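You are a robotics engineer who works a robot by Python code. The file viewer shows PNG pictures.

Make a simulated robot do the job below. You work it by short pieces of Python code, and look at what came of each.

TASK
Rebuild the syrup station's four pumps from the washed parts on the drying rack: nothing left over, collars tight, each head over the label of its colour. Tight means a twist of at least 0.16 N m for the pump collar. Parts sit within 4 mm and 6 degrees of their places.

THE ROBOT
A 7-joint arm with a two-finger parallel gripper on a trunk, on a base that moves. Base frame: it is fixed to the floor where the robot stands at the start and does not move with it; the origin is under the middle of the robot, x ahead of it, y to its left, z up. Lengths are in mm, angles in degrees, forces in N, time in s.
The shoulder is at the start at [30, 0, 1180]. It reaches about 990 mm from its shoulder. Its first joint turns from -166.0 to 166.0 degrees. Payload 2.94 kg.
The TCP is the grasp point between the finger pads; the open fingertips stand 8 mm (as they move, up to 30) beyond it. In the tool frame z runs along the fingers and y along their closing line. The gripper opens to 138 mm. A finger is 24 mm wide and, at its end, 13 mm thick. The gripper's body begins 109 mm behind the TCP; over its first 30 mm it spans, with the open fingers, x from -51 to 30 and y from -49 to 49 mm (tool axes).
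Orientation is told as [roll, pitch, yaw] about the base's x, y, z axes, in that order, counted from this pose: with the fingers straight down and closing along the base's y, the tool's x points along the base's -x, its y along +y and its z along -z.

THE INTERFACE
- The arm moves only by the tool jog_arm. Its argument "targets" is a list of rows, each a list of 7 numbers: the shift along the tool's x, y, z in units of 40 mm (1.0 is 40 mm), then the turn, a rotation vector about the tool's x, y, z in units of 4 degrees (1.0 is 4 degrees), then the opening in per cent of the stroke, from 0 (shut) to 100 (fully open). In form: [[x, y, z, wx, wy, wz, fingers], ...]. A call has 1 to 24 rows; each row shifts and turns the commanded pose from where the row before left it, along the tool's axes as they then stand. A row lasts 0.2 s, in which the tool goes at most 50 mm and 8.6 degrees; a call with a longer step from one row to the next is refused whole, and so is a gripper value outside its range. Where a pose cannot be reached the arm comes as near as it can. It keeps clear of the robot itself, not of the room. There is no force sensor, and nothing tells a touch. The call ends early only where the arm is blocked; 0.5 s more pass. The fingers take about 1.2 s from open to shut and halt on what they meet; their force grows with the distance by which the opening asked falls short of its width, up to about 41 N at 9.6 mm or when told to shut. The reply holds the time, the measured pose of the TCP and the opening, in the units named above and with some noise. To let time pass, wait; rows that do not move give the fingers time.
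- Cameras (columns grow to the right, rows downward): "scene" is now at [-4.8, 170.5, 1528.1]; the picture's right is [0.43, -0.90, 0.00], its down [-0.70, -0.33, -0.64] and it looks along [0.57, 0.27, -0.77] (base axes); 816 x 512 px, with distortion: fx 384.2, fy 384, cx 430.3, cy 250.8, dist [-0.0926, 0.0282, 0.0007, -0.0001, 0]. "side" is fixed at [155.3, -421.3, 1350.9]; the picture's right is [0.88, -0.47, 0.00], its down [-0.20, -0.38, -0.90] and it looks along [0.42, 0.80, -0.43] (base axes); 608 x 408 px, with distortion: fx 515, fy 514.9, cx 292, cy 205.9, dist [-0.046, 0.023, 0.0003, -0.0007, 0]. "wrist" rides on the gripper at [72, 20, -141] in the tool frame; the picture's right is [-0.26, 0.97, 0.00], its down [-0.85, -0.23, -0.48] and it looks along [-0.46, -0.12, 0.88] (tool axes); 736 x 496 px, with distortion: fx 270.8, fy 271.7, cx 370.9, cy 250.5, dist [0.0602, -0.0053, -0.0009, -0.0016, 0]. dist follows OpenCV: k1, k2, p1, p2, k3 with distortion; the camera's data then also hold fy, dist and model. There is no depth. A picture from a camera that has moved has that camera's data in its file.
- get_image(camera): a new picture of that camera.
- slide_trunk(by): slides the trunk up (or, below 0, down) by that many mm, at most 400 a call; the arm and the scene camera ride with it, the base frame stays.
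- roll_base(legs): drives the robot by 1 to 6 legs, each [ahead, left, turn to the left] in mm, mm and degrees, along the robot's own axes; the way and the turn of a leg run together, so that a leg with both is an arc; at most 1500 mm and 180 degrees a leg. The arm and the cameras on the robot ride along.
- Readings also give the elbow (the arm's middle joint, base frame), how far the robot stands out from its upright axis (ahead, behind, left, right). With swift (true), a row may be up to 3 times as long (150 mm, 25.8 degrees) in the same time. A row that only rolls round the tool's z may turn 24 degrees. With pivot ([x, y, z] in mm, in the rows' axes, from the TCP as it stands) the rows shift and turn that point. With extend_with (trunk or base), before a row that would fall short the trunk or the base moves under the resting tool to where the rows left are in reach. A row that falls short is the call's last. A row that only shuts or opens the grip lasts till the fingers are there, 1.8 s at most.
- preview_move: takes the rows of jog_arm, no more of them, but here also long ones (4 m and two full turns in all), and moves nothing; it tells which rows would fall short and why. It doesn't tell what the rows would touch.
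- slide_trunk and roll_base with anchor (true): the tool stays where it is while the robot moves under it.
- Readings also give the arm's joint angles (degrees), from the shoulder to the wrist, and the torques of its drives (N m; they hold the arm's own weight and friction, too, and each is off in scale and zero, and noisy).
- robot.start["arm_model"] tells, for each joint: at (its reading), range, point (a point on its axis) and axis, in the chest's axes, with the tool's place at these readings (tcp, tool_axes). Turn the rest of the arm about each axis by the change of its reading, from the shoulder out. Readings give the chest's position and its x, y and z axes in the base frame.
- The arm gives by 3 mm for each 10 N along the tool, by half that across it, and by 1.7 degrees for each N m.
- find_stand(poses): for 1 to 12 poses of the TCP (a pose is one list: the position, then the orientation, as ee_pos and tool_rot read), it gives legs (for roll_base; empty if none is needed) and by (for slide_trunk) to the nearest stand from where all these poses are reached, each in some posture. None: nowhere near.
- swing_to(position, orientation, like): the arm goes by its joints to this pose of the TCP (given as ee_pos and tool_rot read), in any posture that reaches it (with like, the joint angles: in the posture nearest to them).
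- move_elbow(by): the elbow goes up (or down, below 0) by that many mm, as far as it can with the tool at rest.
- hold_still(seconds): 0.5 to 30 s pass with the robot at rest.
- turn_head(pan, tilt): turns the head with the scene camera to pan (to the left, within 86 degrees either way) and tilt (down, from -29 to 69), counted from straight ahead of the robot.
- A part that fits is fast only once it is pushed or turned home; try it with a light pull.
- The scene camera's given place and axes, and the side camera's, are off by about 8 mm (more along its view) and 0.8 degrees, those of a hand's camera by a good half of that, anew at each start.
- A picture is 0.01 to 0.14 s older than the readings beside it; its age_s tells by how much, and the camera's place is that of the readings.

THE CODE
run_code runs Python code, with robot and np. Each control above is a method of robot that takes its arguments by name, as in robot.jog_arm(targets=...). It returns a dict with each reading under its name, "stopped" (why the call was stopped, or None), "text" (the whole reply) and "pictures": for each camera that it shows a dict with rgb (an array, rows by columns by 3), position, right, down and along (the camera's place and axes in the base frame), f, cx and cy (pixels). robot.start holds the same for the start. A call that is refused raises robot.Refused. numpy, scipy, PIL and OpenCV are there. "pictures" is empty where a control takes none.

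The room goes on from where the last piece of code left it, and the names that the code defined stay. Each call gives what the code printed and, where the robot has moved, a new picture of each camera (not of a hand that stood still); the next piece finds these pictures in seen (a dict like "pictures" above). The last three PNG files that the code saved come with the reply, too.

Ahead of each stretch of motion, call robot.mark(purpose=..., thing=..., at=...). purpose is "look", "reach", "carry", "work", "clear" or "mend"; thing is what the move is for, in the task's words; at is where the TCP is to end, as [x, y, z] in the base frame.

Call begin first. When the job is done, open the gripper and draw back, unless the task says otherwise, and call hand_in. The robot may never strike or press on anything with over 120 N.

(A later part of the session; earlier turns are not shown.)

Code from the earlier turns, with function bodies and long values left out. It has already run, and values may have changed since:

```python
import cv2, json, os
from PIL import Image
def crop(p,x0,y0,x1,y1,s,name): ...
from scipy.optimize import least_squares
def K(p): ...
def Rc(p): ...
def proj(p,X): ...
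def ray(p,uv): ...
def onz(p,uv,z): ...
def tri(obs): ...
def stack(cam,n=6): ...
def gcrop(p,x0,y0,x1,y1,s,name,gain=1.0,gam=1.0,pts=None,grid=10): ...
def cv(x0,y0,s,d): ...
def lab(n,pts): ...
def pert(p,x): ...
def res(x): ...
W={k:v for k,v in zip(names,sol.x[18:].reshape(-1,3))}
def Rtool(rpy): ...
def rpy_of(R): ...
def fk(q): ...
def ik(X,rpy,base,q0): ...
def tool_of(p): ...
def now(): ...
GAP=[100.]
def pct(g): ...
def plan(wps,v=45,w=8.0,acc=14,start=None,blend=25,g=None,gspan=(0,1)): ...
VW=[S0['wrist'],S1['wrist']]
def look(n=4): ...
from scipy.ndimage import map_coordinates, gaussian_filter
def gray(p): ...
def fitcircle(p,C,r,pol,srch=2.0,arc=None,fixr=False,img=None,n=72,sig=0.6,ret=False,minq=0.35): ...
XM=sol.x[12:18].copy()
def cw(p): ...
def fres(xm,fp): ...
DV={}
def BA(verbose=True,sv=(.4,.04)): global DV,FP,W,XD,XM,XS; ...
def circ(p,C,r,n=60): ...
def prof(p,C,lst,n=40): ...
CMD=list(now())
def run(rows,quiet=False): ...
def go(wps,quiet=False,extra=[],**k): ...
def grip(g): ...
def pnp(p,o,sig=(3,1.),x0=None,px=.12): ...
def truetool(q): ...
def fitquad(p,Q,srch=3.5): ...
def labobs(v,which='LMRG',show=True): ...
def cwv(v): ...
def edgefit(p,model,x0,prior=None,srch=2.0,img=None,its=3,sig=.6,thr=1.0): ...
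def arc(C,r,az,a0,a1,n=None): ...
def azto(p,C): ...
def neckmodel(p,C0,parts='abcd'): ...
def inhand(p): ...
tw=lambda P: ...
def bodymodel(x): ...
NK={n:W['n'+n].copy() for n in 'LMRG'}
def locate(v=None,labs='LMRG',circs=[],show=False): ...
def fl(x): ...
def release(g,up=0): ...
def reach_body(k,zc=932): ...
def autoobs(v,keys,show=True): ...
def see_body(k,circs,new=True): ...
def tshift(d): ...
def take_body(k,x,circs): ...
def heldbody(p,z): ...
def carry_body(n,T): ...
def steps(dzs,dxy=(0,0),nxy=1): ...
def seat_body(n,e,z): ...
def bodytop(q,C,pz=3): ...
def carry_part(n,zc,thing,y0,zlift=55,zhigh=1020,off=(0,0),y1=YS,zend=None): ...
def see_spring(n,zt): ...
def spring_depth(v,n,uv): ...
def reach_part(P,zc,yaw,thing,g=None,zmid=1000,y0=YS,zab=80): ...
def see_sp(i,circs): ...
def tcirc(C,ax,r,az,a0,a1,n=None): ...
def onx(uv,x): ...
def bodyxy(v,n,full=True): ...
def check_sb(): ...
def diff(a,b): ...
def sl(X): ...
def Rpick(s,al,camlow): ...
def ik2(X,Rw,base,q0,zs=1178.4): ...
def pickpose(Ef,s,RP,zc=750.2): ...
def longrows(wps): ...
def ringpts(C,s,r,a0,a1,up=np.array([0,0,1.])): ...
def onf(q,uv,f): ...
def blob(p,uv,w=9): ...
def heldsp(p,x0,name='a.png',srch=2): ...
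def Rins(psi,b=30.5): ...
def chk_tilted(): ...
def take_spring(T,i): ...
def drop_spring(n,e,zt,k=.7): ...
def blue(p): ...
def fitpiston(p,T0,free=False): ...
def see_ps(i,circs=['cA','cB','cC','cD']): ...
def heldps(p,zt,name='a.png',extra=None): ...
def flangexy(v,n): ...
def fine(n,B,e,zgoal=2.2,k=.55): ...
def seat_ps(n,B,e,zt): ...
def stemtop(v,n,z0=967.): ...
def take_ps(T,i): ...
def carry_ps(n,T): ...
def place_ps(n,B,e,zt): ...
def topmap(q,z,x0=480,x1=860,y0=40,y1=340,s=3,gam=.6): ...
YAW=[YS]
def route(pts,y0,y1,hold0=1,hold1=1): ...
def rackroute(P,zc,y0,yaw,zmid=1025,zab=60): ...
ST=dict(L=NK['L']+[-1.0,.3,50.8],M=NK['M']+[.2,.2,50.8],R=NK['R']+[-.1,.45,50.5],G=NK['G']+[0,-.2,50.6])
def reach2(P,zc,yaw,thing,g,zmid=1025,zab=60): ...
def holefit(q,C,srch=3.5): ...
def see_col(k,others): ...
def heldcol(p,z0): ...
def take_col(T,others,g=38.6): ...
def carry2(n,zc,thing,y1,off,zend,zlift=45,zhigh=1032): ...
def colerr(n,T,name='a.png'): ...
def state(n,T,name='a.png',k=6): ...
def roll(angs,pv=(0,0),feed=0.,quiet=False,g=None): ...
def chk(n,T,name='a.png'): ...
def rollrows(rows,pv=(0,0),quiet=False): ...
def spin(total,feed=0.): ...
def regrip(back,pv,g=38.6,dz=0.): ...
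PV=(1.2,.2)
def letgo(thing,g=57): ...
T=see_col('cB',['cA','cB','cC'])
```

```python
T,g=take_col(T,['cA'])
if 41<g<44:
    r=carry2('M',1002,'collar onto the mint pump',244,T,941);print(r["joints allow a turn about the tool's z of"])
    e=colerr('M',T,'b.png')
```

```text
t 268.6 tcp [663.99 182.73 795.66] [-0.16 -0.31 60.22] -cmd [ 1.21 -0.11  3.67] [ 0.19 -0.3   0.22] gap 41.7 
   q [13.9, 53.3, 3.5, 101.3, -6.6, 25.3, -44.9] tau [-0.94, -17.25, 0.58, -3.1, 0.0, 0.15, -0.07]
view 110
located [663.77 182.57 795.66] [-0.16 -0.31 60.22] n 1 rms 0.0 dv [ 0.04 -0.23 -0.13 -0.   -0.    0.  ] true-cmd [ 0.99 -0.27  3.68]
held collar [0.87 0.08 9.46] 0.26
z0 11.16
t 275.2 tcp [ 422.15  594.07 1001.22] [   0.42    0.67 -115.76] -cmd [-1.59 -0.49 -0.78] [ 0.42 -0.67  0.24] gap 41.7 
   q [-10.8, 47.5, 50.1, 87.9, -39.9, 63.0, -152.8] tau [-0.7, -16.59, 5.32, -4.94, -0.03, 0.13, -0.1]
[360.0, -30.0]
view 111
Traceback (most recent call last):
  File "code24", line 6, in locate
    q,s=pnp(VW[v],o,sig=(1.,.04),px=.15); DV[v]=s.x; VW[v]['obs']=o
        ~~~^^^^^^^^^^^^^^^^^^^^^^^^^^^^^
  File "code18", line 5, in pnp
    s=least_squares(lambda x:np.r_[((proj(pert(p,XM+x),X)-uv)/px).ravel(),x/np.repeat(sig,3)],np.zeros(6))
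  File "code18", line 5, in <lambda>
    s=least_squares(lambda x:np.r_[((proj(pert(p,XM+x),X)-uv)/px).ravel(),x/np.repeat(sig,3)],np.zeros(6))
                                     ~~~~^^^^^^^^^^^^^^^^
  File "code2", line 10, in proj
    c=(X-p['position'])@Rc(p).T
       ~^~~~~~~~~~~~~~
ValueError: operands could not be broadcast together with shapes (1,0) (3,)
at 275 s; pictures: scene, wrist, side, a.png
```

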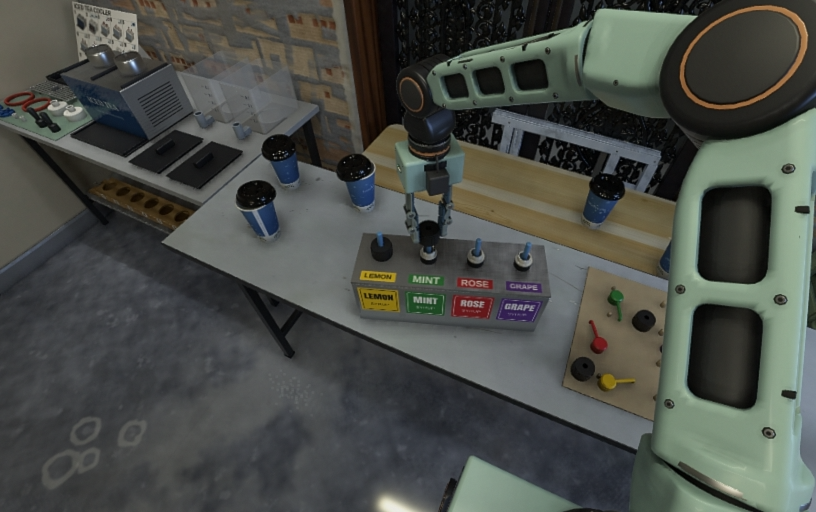

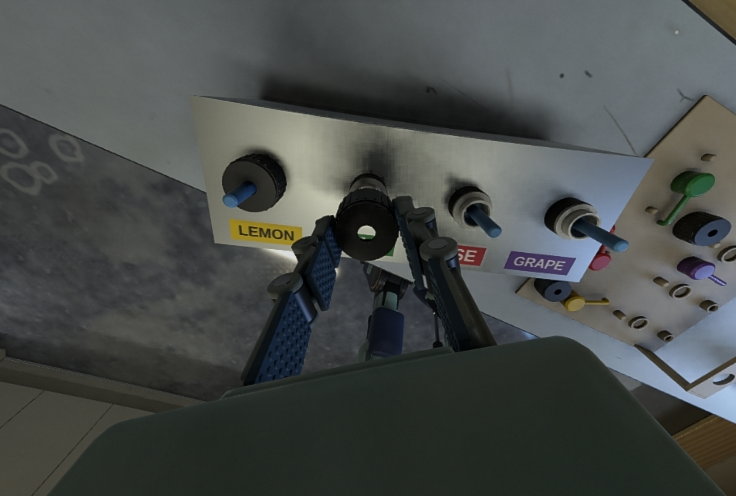

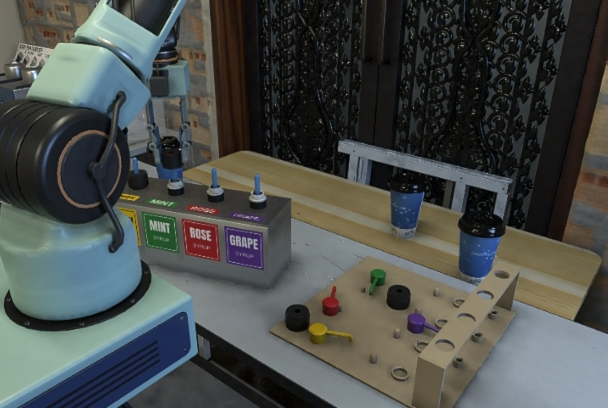

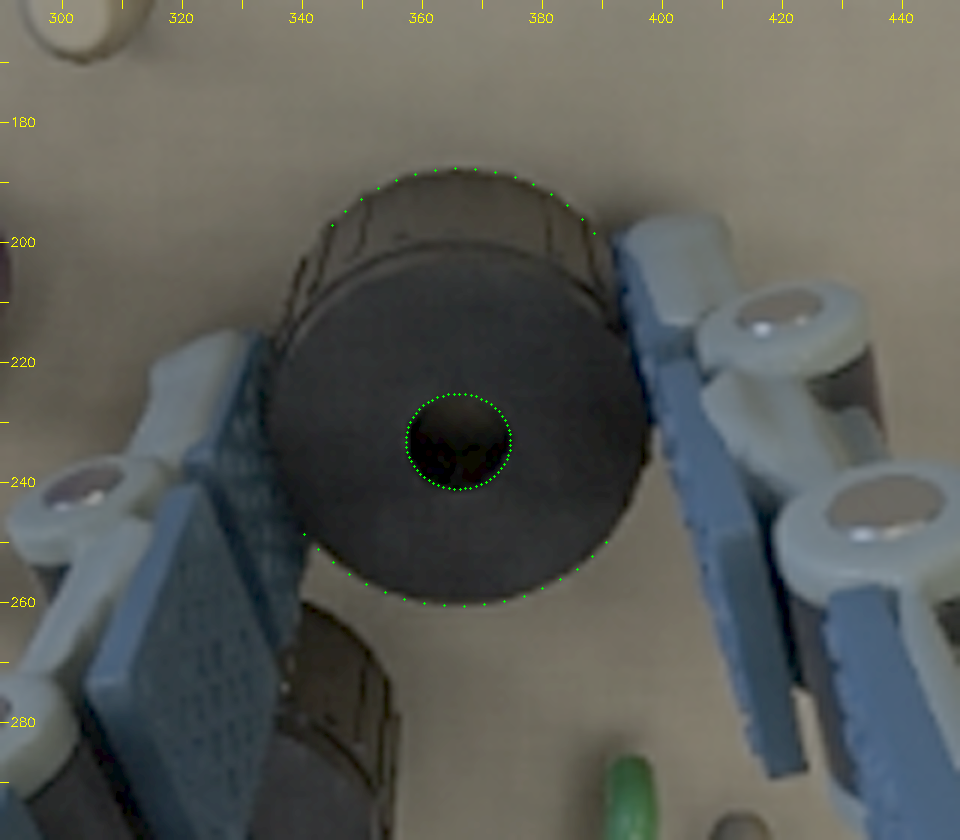

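```python
HANDPOLY=np.array([[236,392],[262,282],[287,238],[311,213],[330,208],[338,192],[352,184],[380,184],[394,192],[417,191],[441,205],[463,240],[503,343],[560,332],[582,338],[736,485],[736,496],[40,496],[100,420]],np.int32)
def locate2(v=None,sig=(1.5,.06),poly=HANDPOLY,show=None):
    v=len(VW)-1 if v is None else v;p=VW[v];im=gaussian_filter(p['rgb'].astype(float),(.6,.6,0))
    mask=cv2.fillPoly(np.zeros(im.shape[:2],np.uint8),[poly],1)
    A=[];Bq=[];Cn=[]
    for n in 'LMRG':
        Q=np.array([W[f'f{n}{i}'] for i in range(4)])
        for i in range(4):
            a,b=Q[i],Q[(i+1)%4];m=int(np.linalg.norm(b-a)/3.5)
            for f in np.linspace(.15,.85,m): A.append(a+f*(b-a));Bq.append(a+(f+.01)*(b-a));Cn.append(Q.mean(0))
    A,Bq,Cn=map(np.array,(A,Bq,Cn));x=np.zeros(6)
    F=lambda P: np.stack([map_coordinates(im[...,k],[P[...,1],P[...,0]],order=3,mode='nearest') for k in range(3)],-1)
    for srch in (4,2,1.2):
        q=pert(p,XM+x);a=proj(q,A);t=proj(q,Bq)-a;nn=np.c_[t[:,1],-t[:,0]];nn/=np.linalg.norm(nn,axis=1)[:,None];nn*=np.sign(((a-proj(q,Cn))*nn).sum(1))[:,None]
        ok=(a[:,0]>8)&(a[:,0]<727)&(a[:,1]>8)&(a[:,1]<487)&(((A-q['position'])@q['along'])>30)
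        ai=np.clip(a.round().astype(int),0,[735,495]);ok&=cv2.dilate(mask,np.ones((7,7)))[ai[:,1],ai[:,0]]==0
        s=np.arange(-srch,srch+.01,.1);P=a[:,None]+s[None,:,None]*nn[:,None]
        I1,I2=F(P-.45*nn[:,None]),F(P+.45*nn[:,None]);chrom=lambda I:(I-I.mean(-1,keepdims=True))
        if srch==4: D=np.linalg.norm(chrom(I1),axis=-1)-np.linalg.norm(chrom(I2),axis=-1)+.5*np.linalg.norm(chrom(I1)-chrom(I2),axis=-1)
        else: D=np.linalg.norm(I1-I2,axis=-1)
        k=D.argmax(1);ok&=(k>0)&(k<len(s)-1)&(D.max(1)>2.5);E=P[np.arange(len(k)),k][ok];N=nn[ok];Ao=A[ok];wt=min(1,np.sqrt(30/max(1,ok.sum())))
        def res(y):
            r=((proj(pert(p,XM+y),Ao)-E)*N).sum(1)/.15;return np.r_[wt*np.sign(r)*np.sqrt(2*np.log1p(r**2/2)*1.0),y/np.repeat(sig,3)]
        so=least_squares(res,x+1e-3);x=so.x
    q=pert(p,XM+x);DV[v]=x;X,R=truetool(q);r=((proj(q,Ao)-E)*N).sum(1)
    print('located',X.round(2),rpy_of(R).round(2),'n',len(r),'med',round(float(np.median(np.abs(r))),2),'dv',x.round(2),'true-cmd',(X-CMD[0]).round(2))
    if show: gcrop(p,0,0,736,360,2,show,gam=.7,pts=E,grid=0)
    return X,R,q
for v in (85,88,89,91,92,95,100,111): print(v,end=' ');X,R,q=locate2(v,show='b.png' if v==111 else None)
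def colerr(n,T,name='a.png',new=True):
    p=look() if new else VW[-1];X,R,q=locate2();v=len(VW)-1
    e=X+R@T-ST[n]
    C=NK[n].copy();az=azto(q,C);hb=X[2]-T[2]-32-C[2];half=np.degrees(np.arccos(np.clip((21.5-.3*hb)/16.9,-1,.9)))
    x,ee,pts=edgefit(q,lambda x:[(arc([x[0],x[1],C[2]],16.9,az,-min(half-8,55),min(half-8,55),14),[x[0],x[1],C[2]],-1)],C[:2]+[0,-.4],prior=np.array([2.,2.]))
    print('hole - stem top',e.round(2),'flange - neck',(x-C[:2]).round(2),round(ee,2))
    gcrop(p,290,160,450,300,6,name,gam=.55,pts=np.vstack([circ(inhand(p),T,5.62,24),circ(q,np.r_[x,C[2]],16.9,60),circ(q,ST[n]-[0,0,1.2],4.75,20)]));return e
print(heldcol(VW[111],10)[0]);T=np.array([.7,.1,9.9]);e=colerr('M',T,new=False)
```

```text
85 located [549.27 450.03 980.12] [-0.04 -0.65 41.52] n 147 med 0.09 dv [-0.31 -1.31  0.22 -0.    0.    0.05] true-cmd [ 125.52 -144.53  -21.88]
88 located [ 356.51  663.93 1004.67] [   0.26    0.28 -120.2 ] n 113 med 0.1 dv [ 0.23  1.07 -1.38  0.01 -0.02 -0.02] true-cmd [-67.24  69.37   2.67]
89 located [357.26 666.09 979.97] [   0.22    0.25 -119.73] n 117 med 0.1 dv [ 0.62 -0.66 -0.18  0.   -0.01  0.01] true-cmd [-66.49  71.54 -22.03]
91 located [358.73 665.91 951.13] [   0.22    0.48 -119.71] n 109 med 0.1 dv [ 0.05  0.68 -0.78  0.02  0.   -0.01] true-cmd [-65.02  71.35 -50.87]
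92 located [359.46 666.76 950.56] [ -0.34  -0.14 150.47] n 63 med 0.12 dv [-0.56 -0.1  -0.91  0.06 -0.11  0.2 ] true-cmd [-64.29  72.21 -51.44]
95 located [358.63 665.09 948.81] [  0.52   0.46 -77.83] n 6 med 0.03 dv [-0.33 -0.32 -0.13 -0.    0.   -0.  ] true-cmd [-65.12  70.54 -53.19]
100 located [359.23 665.53 944.3 ] [   0.05   -0.1  -111.69] n 109 med 0.09 dv [ 0.02 -1.02 -0.08 -0.02 -0.    0.17] true-cmd [-64.52  70.97 -57.7 ]
111 located [ 420.91  593.9  1001.92] [   0.44    0.64 -115.83] n 98 med 0.1 dv [-0.8   1.09 -0.18  0.02  0.01 -0.08] true-cmd [-2.83 -0.66 -0.08]
held collar [ 1.05 -0.24  8.93] 0.56
[ 1.04984216 -0.24246077  8.93467689]
located [ 420.91  593.9  1001.92] [   0.44    0.64 -115.83] n 98 med 0.1 dv [-0.8   1.09 -0.18  0.02  0.01 -0.08] true-cmd [-2.83 -0.66 -0.08]
hole - stem top [-1.67 -0.45 26.53] flange - neck [0.02 0.16] 0.19
at 275 s; pictures: b.png, a.png
```

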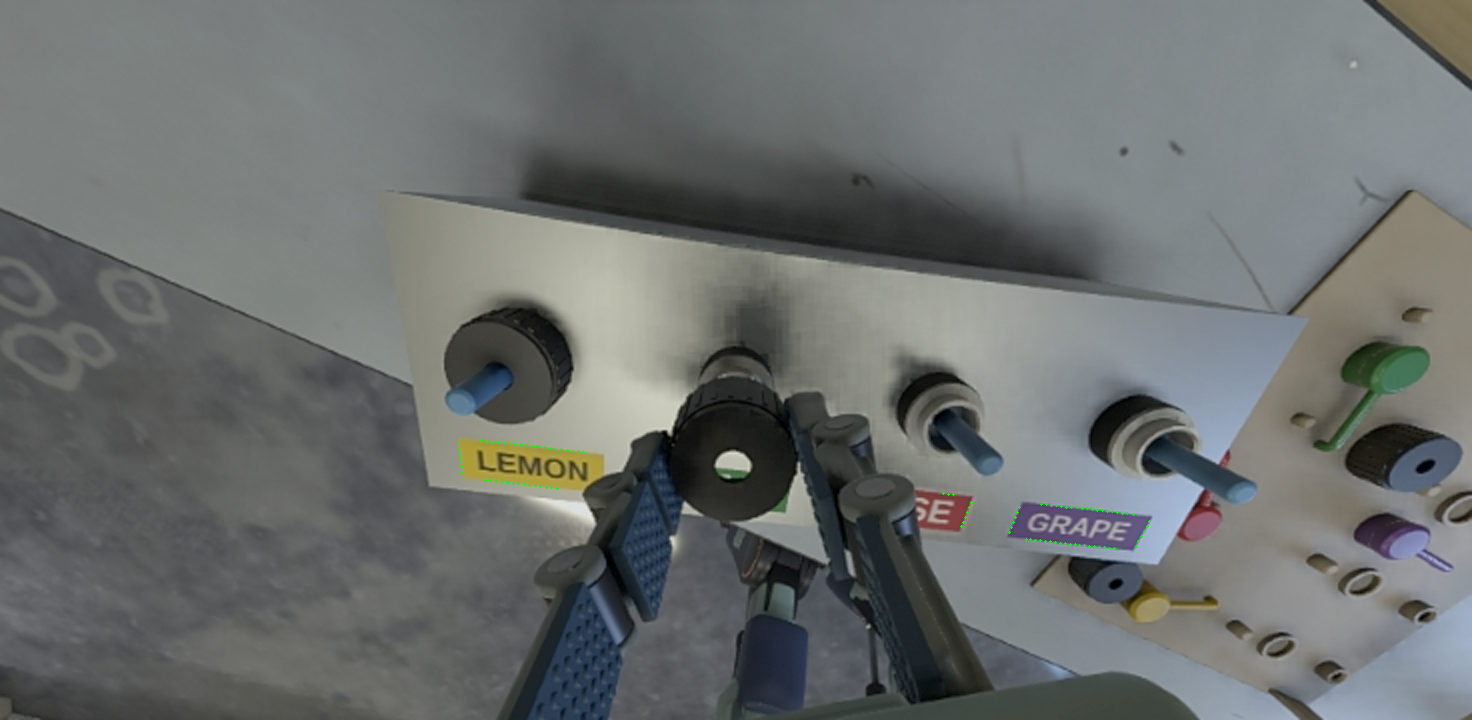

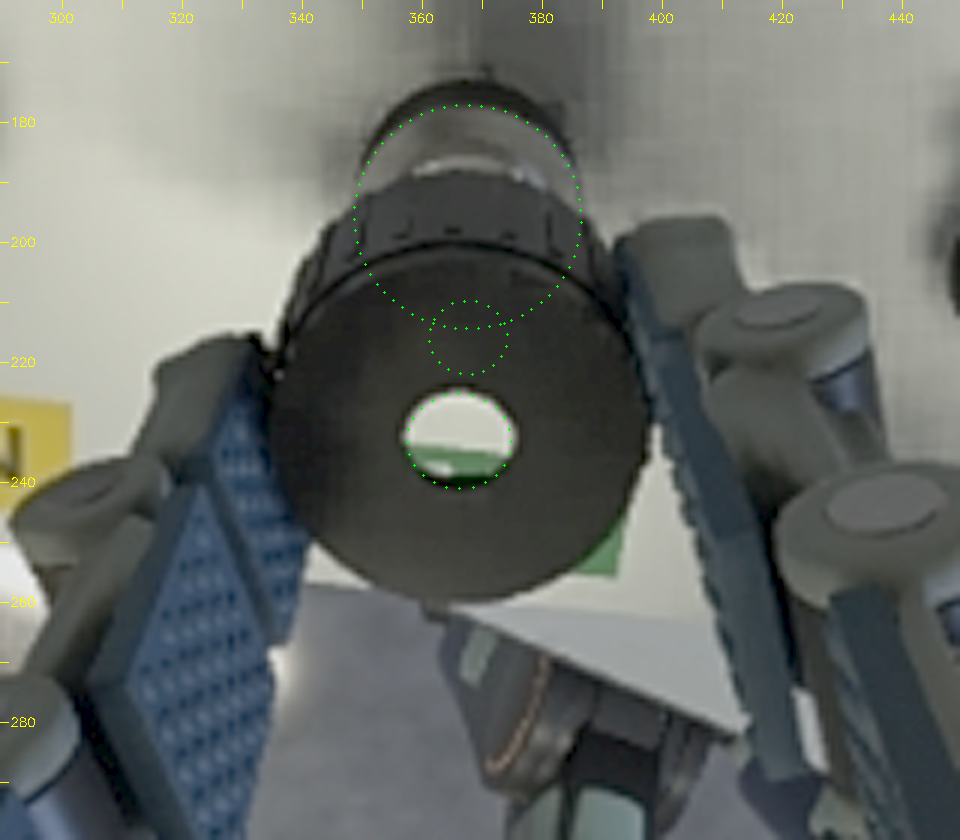

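```python
def thread_col(n,T,e):
    dz=e[2]-6.5
    run(steps([dz*.2,dz*.35,dz*.3,dz*.15],-e[:2]*.65,3),quiet=True);e=colerr(n,T,'b.png')
    if np.linalg.norm(e[:2])>1.3: print('not centred');return False,e
    return lower_col(n,T,e)
def lower_col(n,T,e):
    tot=ST[n][2]+e[2]-32-910.7+2.8;d2=(NK[n]-ST[n])[:2]*.7-e[:2]*.25;rest=tot-10
    run(steps([1,2,3,4],-e[:2]*.4)+steps(np.array([6,5,4,3,2.5,2,1.2])/23.7*rest,d2,2))
    p=look();X,R,q=locate2();c=X+R@T;print('collar top - neck',(c-NK[n]).round(2),'bottom',round(c[2]-32,2));Tn,P=heldcol(p,T[2])
    gcrop(p,290,160,450,300,5,'a.png',gam=.55);return 909<c[2]-32<912,e
ok,e=thread_col('M',T,e);print(ok)
```

```text
view 112
located [422.46 595.09 981.24] [   0.39    0.57 -115.85] n 97 med 0.1 dv [ 0.56  0.7  -0.18  0.02 -0.01 -0.05] true-cmd [-2.37  0.24 -0.73]
hole - stem top [-0.14  0.74  5.85] flange - neck [-0.11  0.4 ] 0.14
t 278.6 tcp [423.74 594.39 952.06] [   0.15    0.71 -115.92] -cmd [-1.04  0.16  1.54] [ 0.57 -0.45  0.07] gap 41.7 
   q [-12.0, 51.5, 47.2, 89.4, -42.9, 57.8, -151.2] tau [-0.21, -15.14, 3.61, -3.89, -0.55, 0.45, -0.08]
view 113
located [422.53 594.03 952.14] [   0.11    0.71 -115.86] n 100 med 0.1 dv [-0.64  0.94  0.42  0.01  0.01  0.08] true-cmd [-2.26 -0.2   1.62]
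collar top - neck [ 0.09 -0.08 27.55] bottom 910.25
held collar [ 0.81 -0.05 10.33] 0.46
True
at 279 s; pictures: scene, wrist, side, b.png, a.png
```

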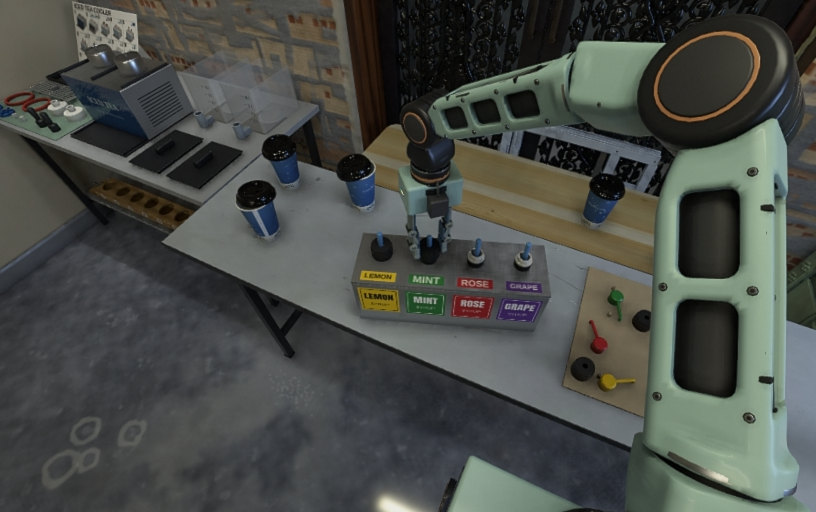

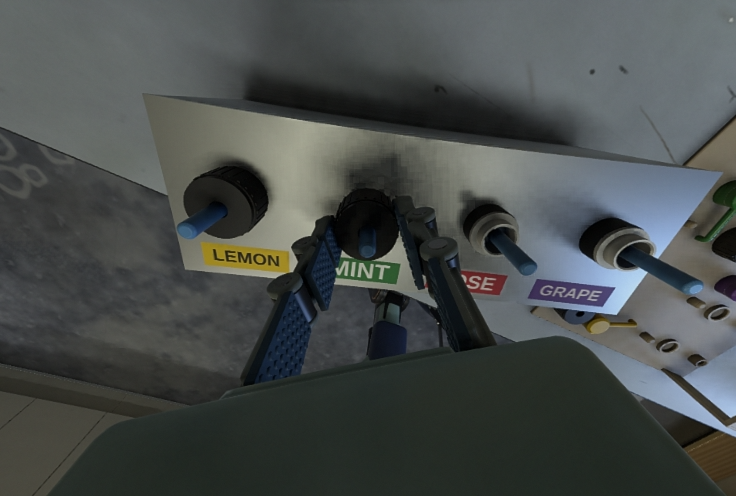

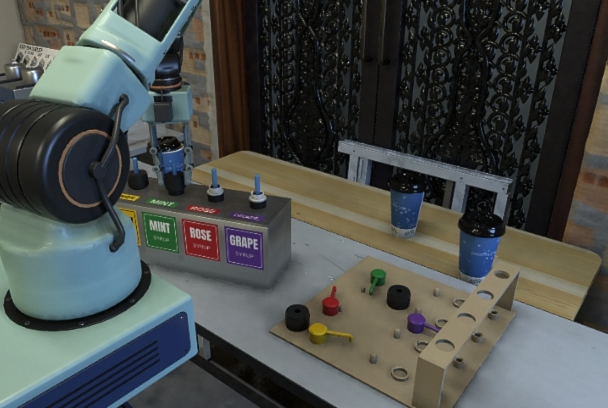

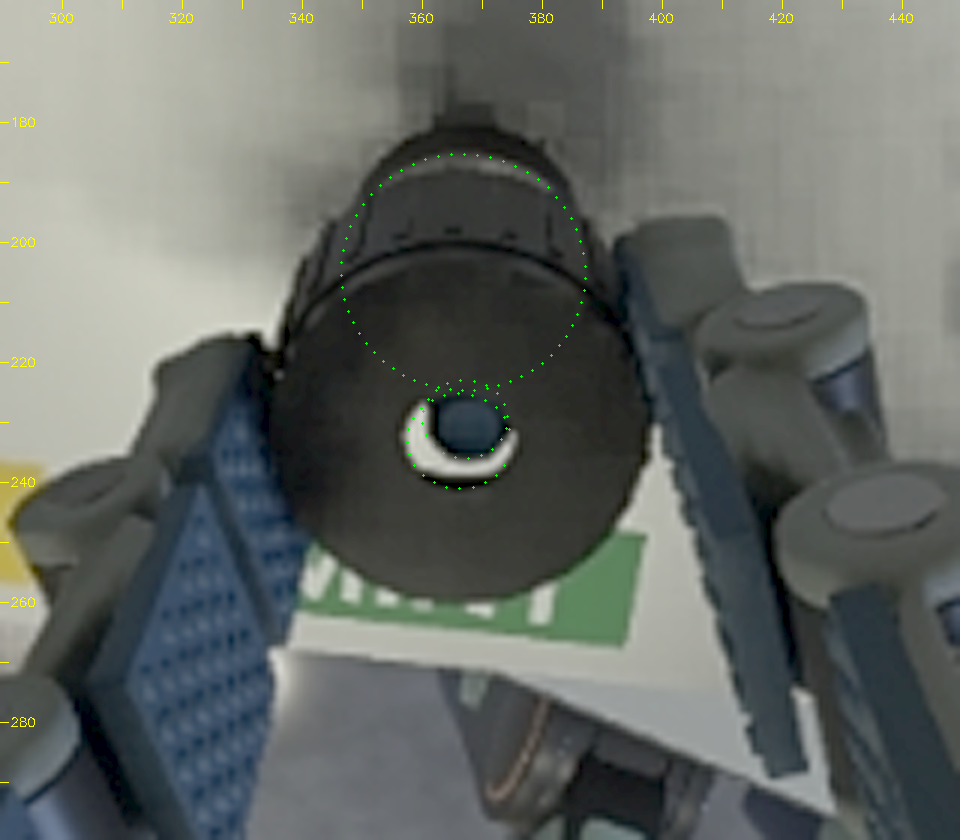

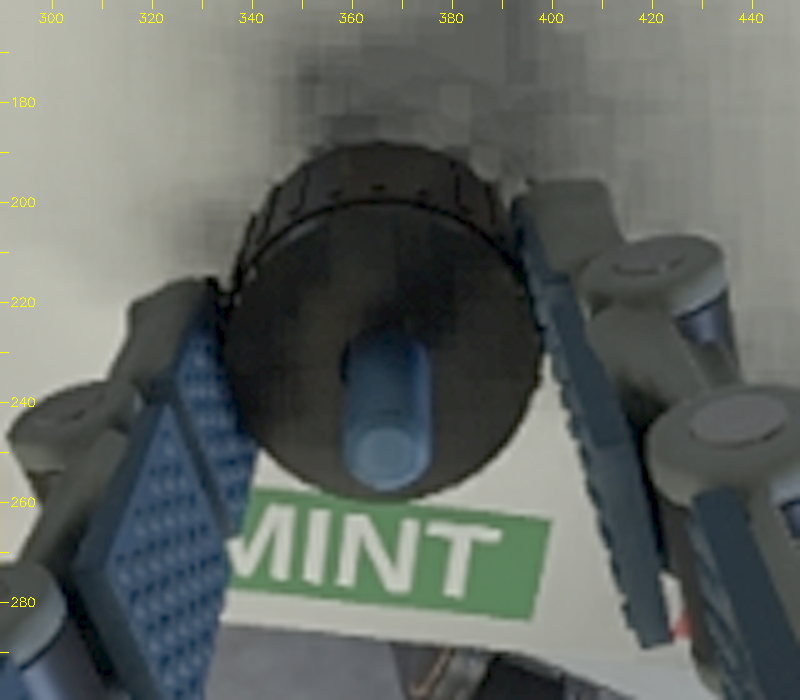

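```python
def chk(n,T,name='a.png'):
    p=look();Tn,P=heldcol(p,T[2]);gcrop(p,290,160,450,300,5,name,gam=.55)
    try: X,R,q=locate2(sig=(1.5,.2));c=X+R@T;print('collar top - neck',(c-NK[n]).round(2),'bottom',round(c[2]-32,2))
    except Exception as ex: print('no label')
    return Tn
def prev(rows):
    return robot.preview_move(targets=[[0,0,float(dz/40),0,0,float(a/4),GAP[0]] for a,dz,g in rows])['text']
robot.mark(purpose='work',thing='screw the mint collar tight',at=[422.9,594.8,942])
PV=(.8,.1);t=prev(spin(366,2.2));print(t)
if 'every row is in reach' in t:
    r=rollrows(spin(366,2.2),PV);Tn=chk('M',T)
```

```text
every row is in reach
t 282.6 yaw -122.0 tcp [422.64 593.51 949.55] -cmd [-2.08 -0.77  1.23] [ 0.48 -0.24 -0.19] gap 41.7 
   q [-66.4, 47.0, -35.1, 89.5, 31.8, 53.1, 163.9] tau [1.79, -17.15, -5.63, -4.01, -0.96, -0.14, -0.16] [20.0, -360.0]
view 114
held collar [1.03 0.08 9.55] 0.28
located [422.6  594.22 948.51] [  -0.06    0.44 -122.11] n 103 med 0.1 dv [-0.7  -1.14  0.7   0.09 -0.05  0.06] true-cmd [-2.12 -0.06  0.19]
collar top - neck [ 0.18  0.03 23.92] bottom 906.62
at 283 s; pictures: scene, wrist, side, a.png
```

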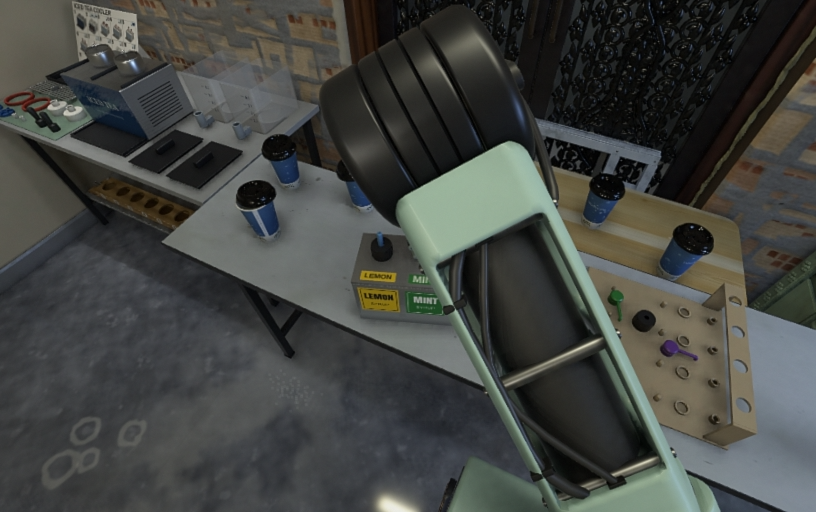

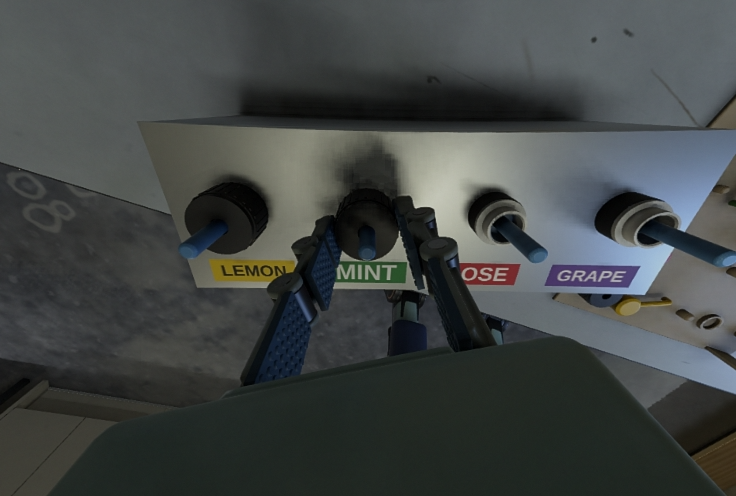

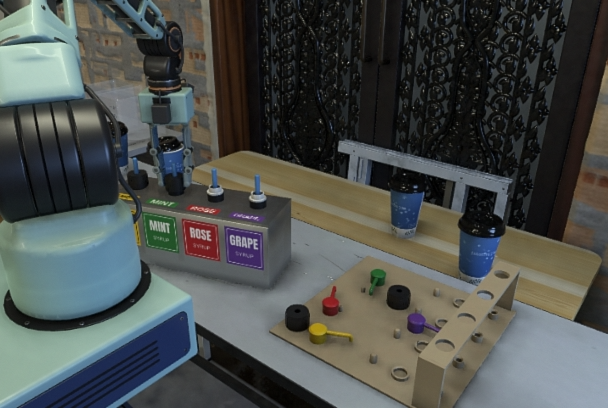

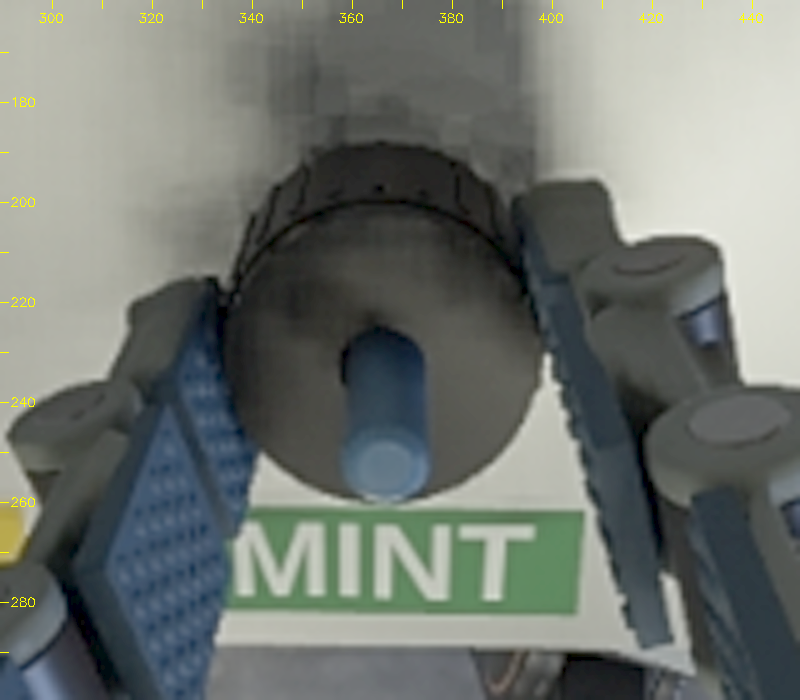

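```python
def laststroke(total,feed):
    tail=[8,8,7,6,5,4];a=total-8-sum(tail);n=int(np.ceil(a/23.9))
    return [(8,feed*.6,None)]+[(a/n,0,None)]*n+[(tail[0],feed*.4,None)]+[(b,0,None) for b in tail[1:]]
PV=(.8,.1)
r=regrip(366,PV)
if not r['stopped']: r=rollrows(spin(366,3.1),PV)
Tn=chk('M',T,'b.png')
if not r['stopped'] and r['joint torques'][6]<0.02:
    r=regrip(366,PV,g=35.5)
    Tn=chk('M',T,'c.png')
    if not r['stopped']: r=rollrows(laststroke(364,2.9),PV);Tn=chk('M',T)
```

```text
t 287.3 yaw 244.0 tcp [422.91 595.08 948.7 ] -cmd [-1.87  0.85  0.38] [ 0.47 -0.4   0.36] gap 42.5 
   q [-11.6, 52.3, 48.0, 89.4, -44.1, 58.1, -150.6] tau [-0.03, -17.06, 4.82, -4.63, -0.24, 0.35, -0.15] [360.0, -30.0]
t 291.1 yaw -122.0 tcp [421.4  594.29 945.58] -cmd [-3.32  0.01  0.35] [ 0.15 -0.09 -0.29] gap 41.6 
   q [-66.0, 47.3, -34.5, 89.4, 31.3, 53.0, 164.5] tau [-0.09, -17.96, -5.12, -6.74, 0.0, -0.67, -0.05] [20.0, -360.0]
view 115
held collar [2.43 0.22 8.7 ] 0.32
located [422.07 593.33 945.05] [   0.01    0.09 -122.09] n 105 med 0.1 dv [ 0.81 -0.37  0.53  0.08 -0.13  0.16] true-cmd [-2.65 -0.95 -0.18]
collar top - neck [-0.37 -0.92 20.45] bottom 903.15
t 296.0 yaw 244.0 tcp [422.49 593.22 945.87] -cmd [-2.3  -1.01  0.65] [ 0.42 -0.37  0.43] gap 42.2 
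   q [-11.2, 52.6, 48.6, 89.8, -44.8, 58.0, -150.2] tau [0.62, -17.41, 4.8, -4.82, -0.54, 0.61, -0.15] [360.0, -30.0]
view 116
held collar [ 2.02 -0.08 10.02] 0.48
located [422.11 593.29 945.86] [   0.13    0.43 -115.55] n 102 med 0.1 dv [-0.39 -0.16  0.09  0.11 -0.02  0.  ] true-cmd [-2.68 -0.94  0.64]
collar top - neck [-0.35 -0.87 21.27] bottom 903.97
t 300.6 yaw -120.0 tcp [422.8  592.44 942.91] -cmd [-1.94 -1.82  0.58] [ 0.47 -0.29  1.04] gap 41.5 
   q [-65.3, 46.9, -33.4, 90.0, 30.8, 51.9, 161.4] tau [0.75, -17.5, -5.47, -4.9, -0.14, -0.26, 0.41] [30.0, -360.0]
view 117
held collar [2.81 0.14 9.36] 0.26
located [421.87 592.72 942.77] [  -0.02    0.51 -118.71] n 103 med 0.1 dv [-1.11  0.19  0.33  0.05 -0.09  0.24] true-cmd [-2.87 -1.54  0.45]
collar top - neck [-0.57 -1.44 18.18] bottom 900.88
at 301 s; pictures: scene, wrist, side, b.png, c.png, a.png
```

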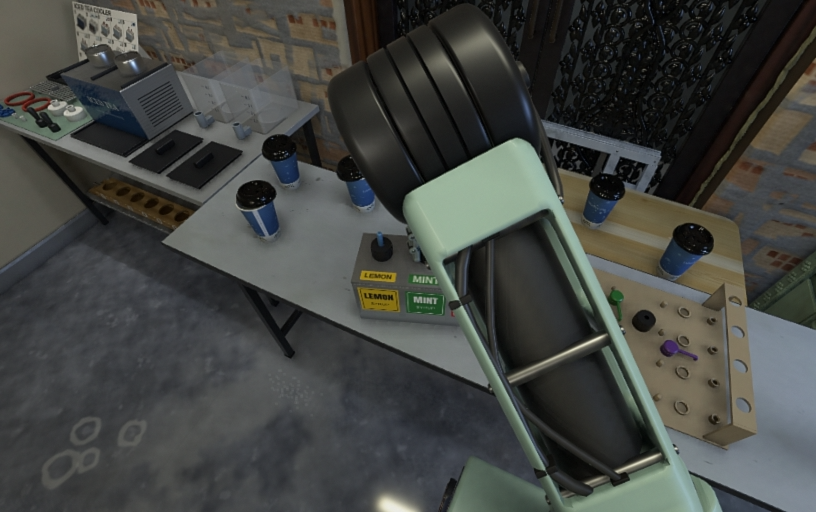

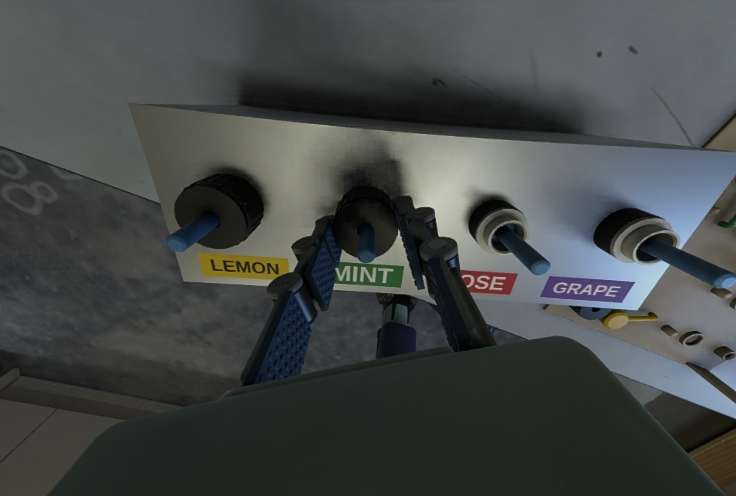

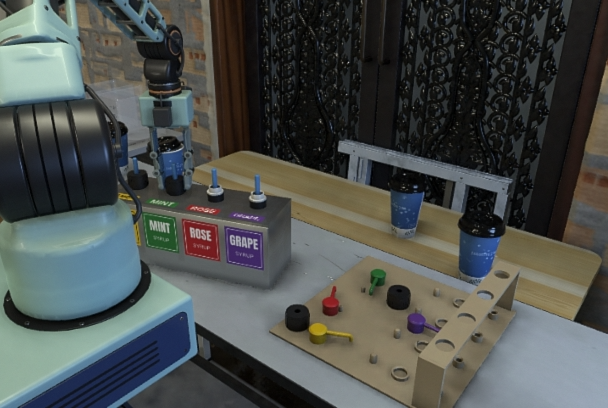

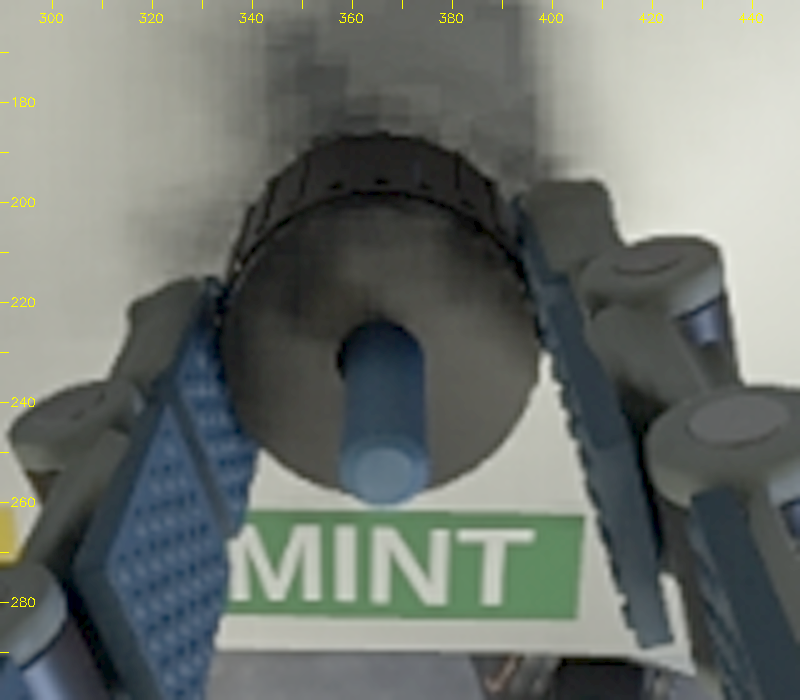

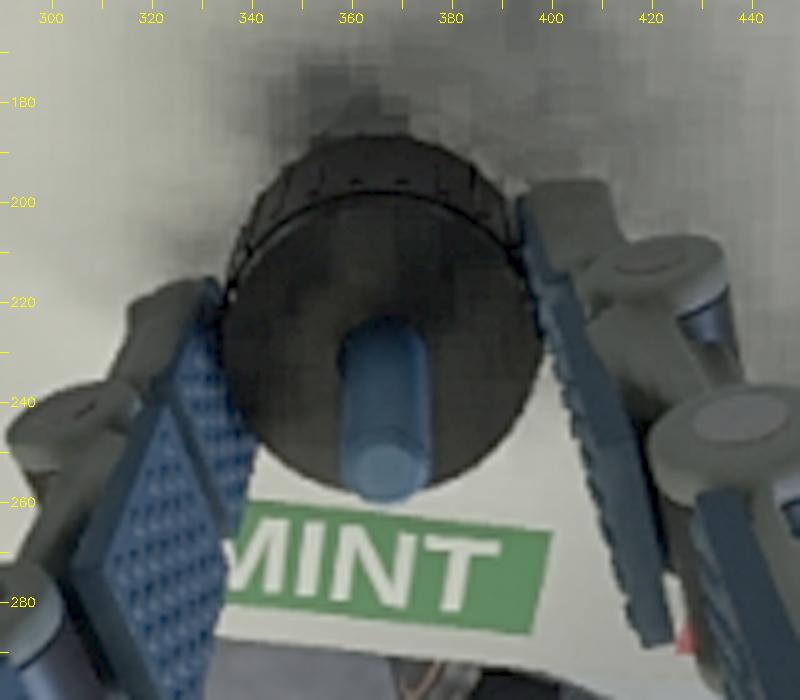

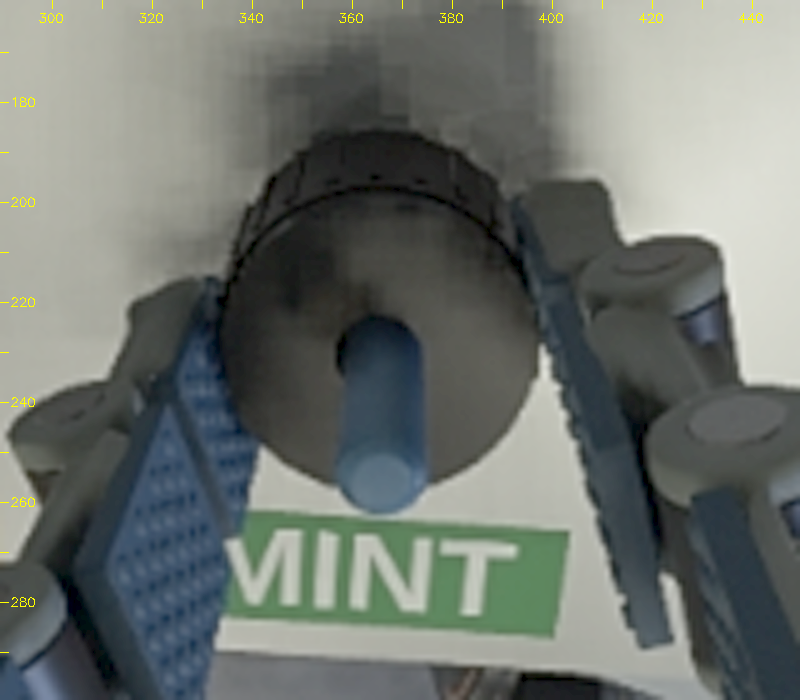

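```python
robot.mark(purpose='clear',thing='mint collar',at=[422.9,594.8,942])
r=rollrows([(0,0,59)]+spin(-71.55),(1.5,.1),quiet=True)
robot.mark(purpose='reach',thing='lemon collar',at=[359.4,666.4,941])
r=go([([NK['L'][0]+1.5,NK['L'][1]+.8,941],YAW[0])],v=30,acc=8)
p=look();X,R,q=locate2();Tn=R.T@(NK['L']+[0,0,18.3]-X);print(Tn.round(2));gcrop(p,290,160,450,300,5,'a.png',gam=.55,pts=circ(q,NK['L']+[0,0,18.3],20.5))
```

```text
t 304.3 tcp [359.23 665.63 940.97] [  0.48  -0.26 -48.27] -cmd [-1.62 -1.62 -0.03] [ 0.12 -0.53  0.18] gap 58.8 
   q [-62.0, 49.7, -17.1, 77.8, 15.4, 54.5, 111.2] tau [-0.64, -19.72, -1.44, -5.59, 0.09, 0.16, -0.16]
view 118
located [359.53 665.22 941.76] [  0.47  -0.27 -48.27] n 20 med 0.05 dv [ 0.1   0.8  -0.46  0.01  0.    0.  ] true-cmd [-1.32 -2.03  0.76]
[1.08 0.61 8.76]
at 304 s; pictures: scene, wrist, side, a.png
```

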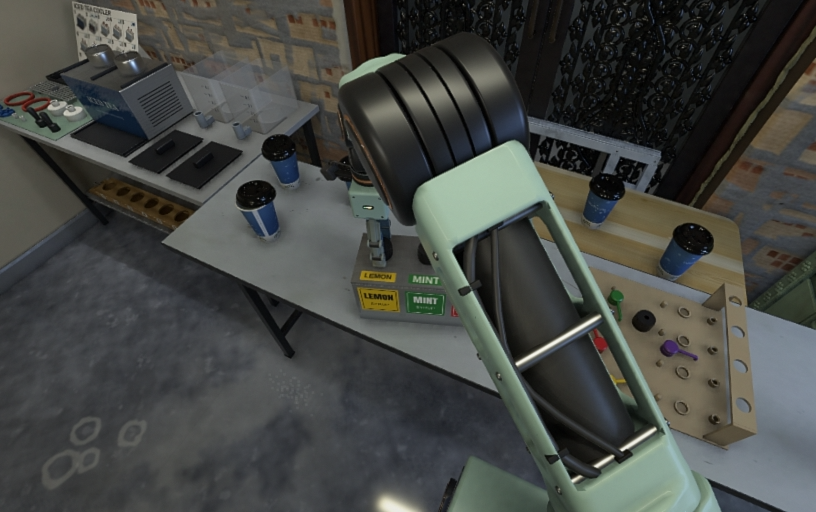

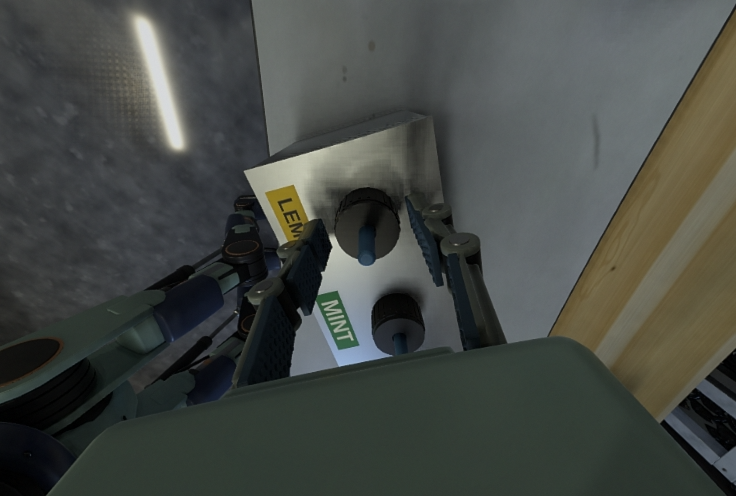

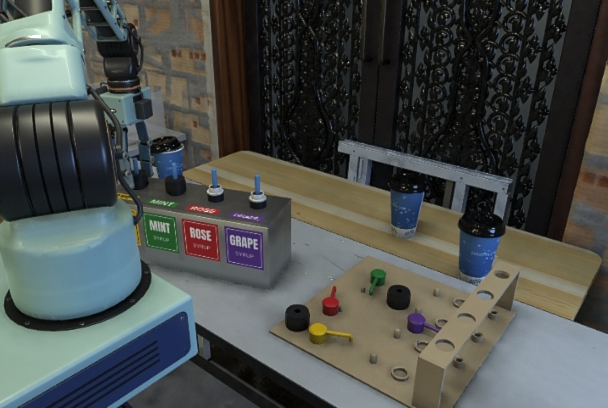

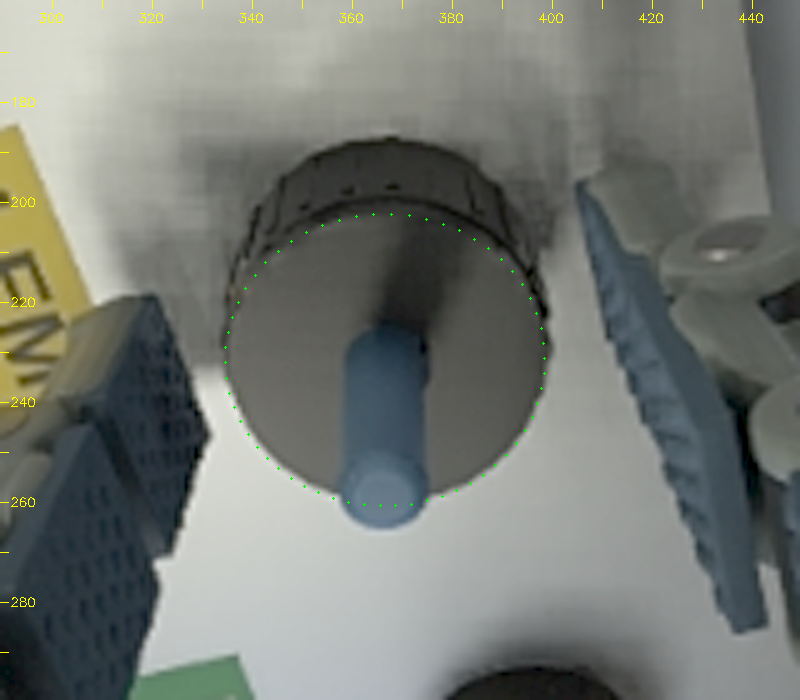

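```python
robot.mark(purpose='work',thing='tighten the lemon collar',at=[359.4,666.4,941])
PV=(1.3,.3)
r=rollrows([(0,0,33.5)],PV);look()
r=rollrows([(2.5,0,None),(2.5,0,None)],PV);look()
if r['joint torques'][6]<.22: r=rollrows([(2,0,None),(2,0,None)],PV);look()
Image.fromarray(np.vstack([gcrop(VW[v],325,180,410,215,9,None,gam=.45,grid=10) for v in range(119,len(VW))])).save('b.png')
```

```text
t 305.0 yaw -48.5 tcp [359.53 666.15 940.99] -cmd [-1.32 -1.1  -0.01] [ 0.21 -0.57  0.17] gap 42.0 
   q [-62.0, 49.7, -17.1, 77.8, 15.4, 54.4, 111.2] tau [-1.11, -19.01, -1.4, -4.63, 0.05, 0.73, -0.12] [80.0, -320.0]
view 119
t 305.8 yaw -53.5 tcp [360.11 667.05 942.94] -cmd [-0.63 -0.14  1.94] [ 0.13 -0.59  1.68] gap 41.6 
   q [-62.5, 49.9, -17.9, 77.5, 16.1, 54.7, 114.4] tau [-0.08, -17.18, -2.32, -3.67, 0.21, 1.27, 0.56] [80.0, -330.0]
view 120
at 306 s; pictures: scene, wrist, side, b.png
```

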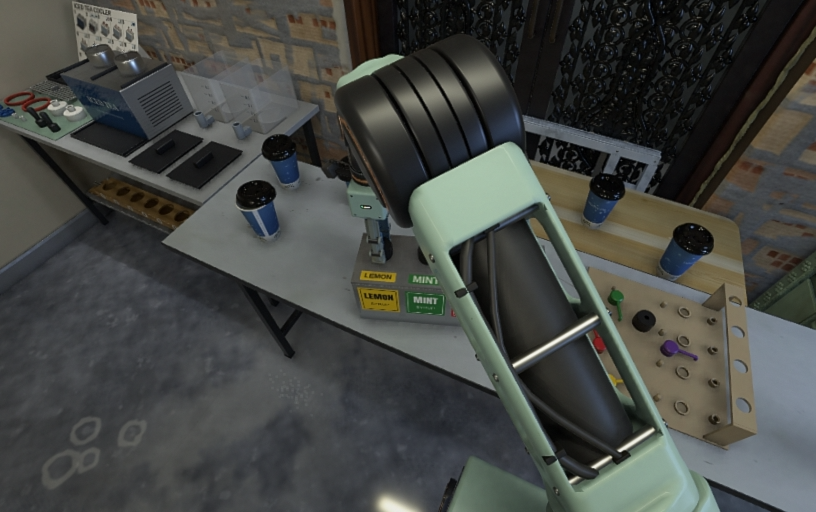

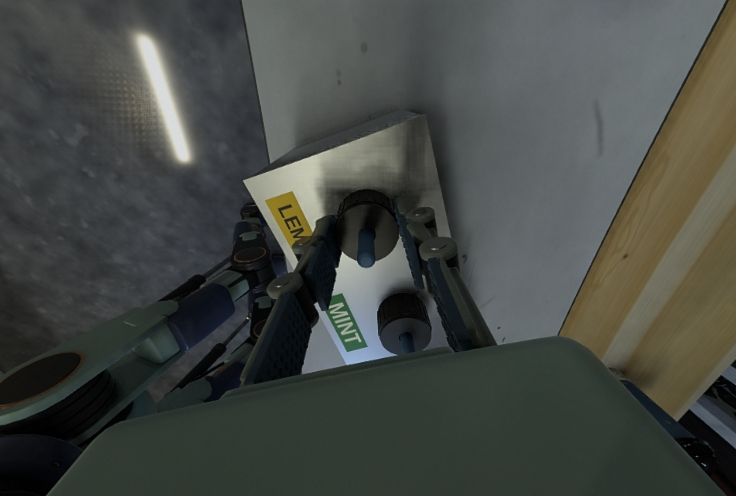

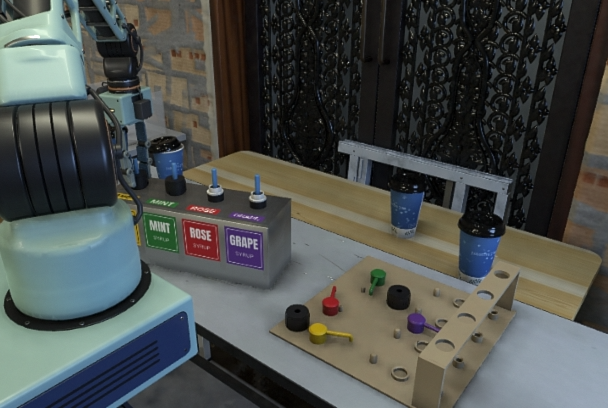

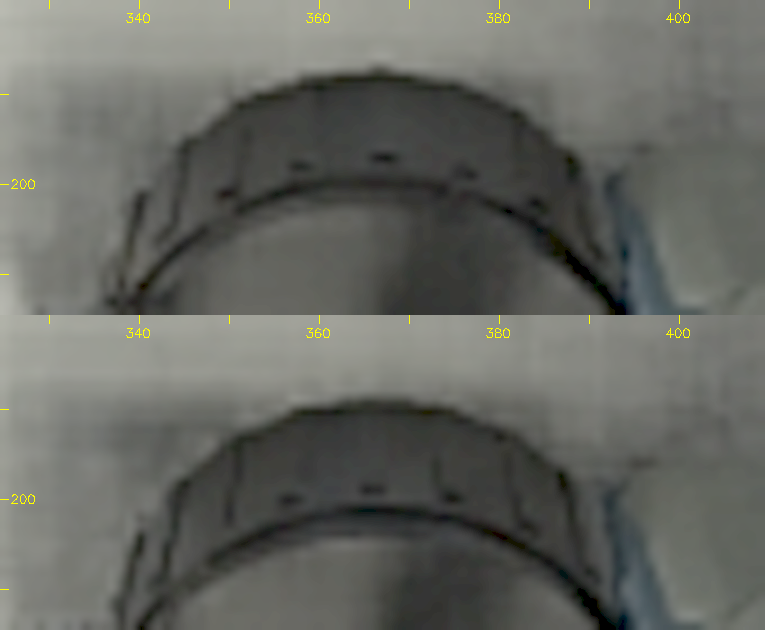

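```python
letgo('lemon collar')
r=reach2(W['cC']+[.4,-.6,0],792.5,95,'collar',57)
T=see_col('cC',['cA','cC'])
```

```text
t 312.8 tcp [727.02 202.36 791.82] [-0.14 -0.13 95.23] -cmd [ 1.67  2.04 -0.68] [ 0.14 -0.12  0.23] gap 56.8 
   q [14.9, 59.9, 6.8, 85.3, -9.8, 35.3, -77.5] tau [-1.03, -19.38, 1.0, -4.2, -0.08, 0.11, -0.08]
view 121
121 cA [ 3.51 -2.16  0.  ] 5.61 0.05
121 cC [ 0.8  -1.32  0.  ] 5.67 0.09
located [726.05 202.82 793.86] [-0.11 -0.15 95.2 ] n 2 rms 0.07 dv [ 1.    1.22 -1.66  0.01 -0.01 -0.05] true-cmd [0.7  2.51 1.36]
collar [0.01 0.07 0.  ] r 5.75 0.09 in tool [1.76 1.27 9.38]
at 313 s; pictures: scene, wrist, side, a.png
```

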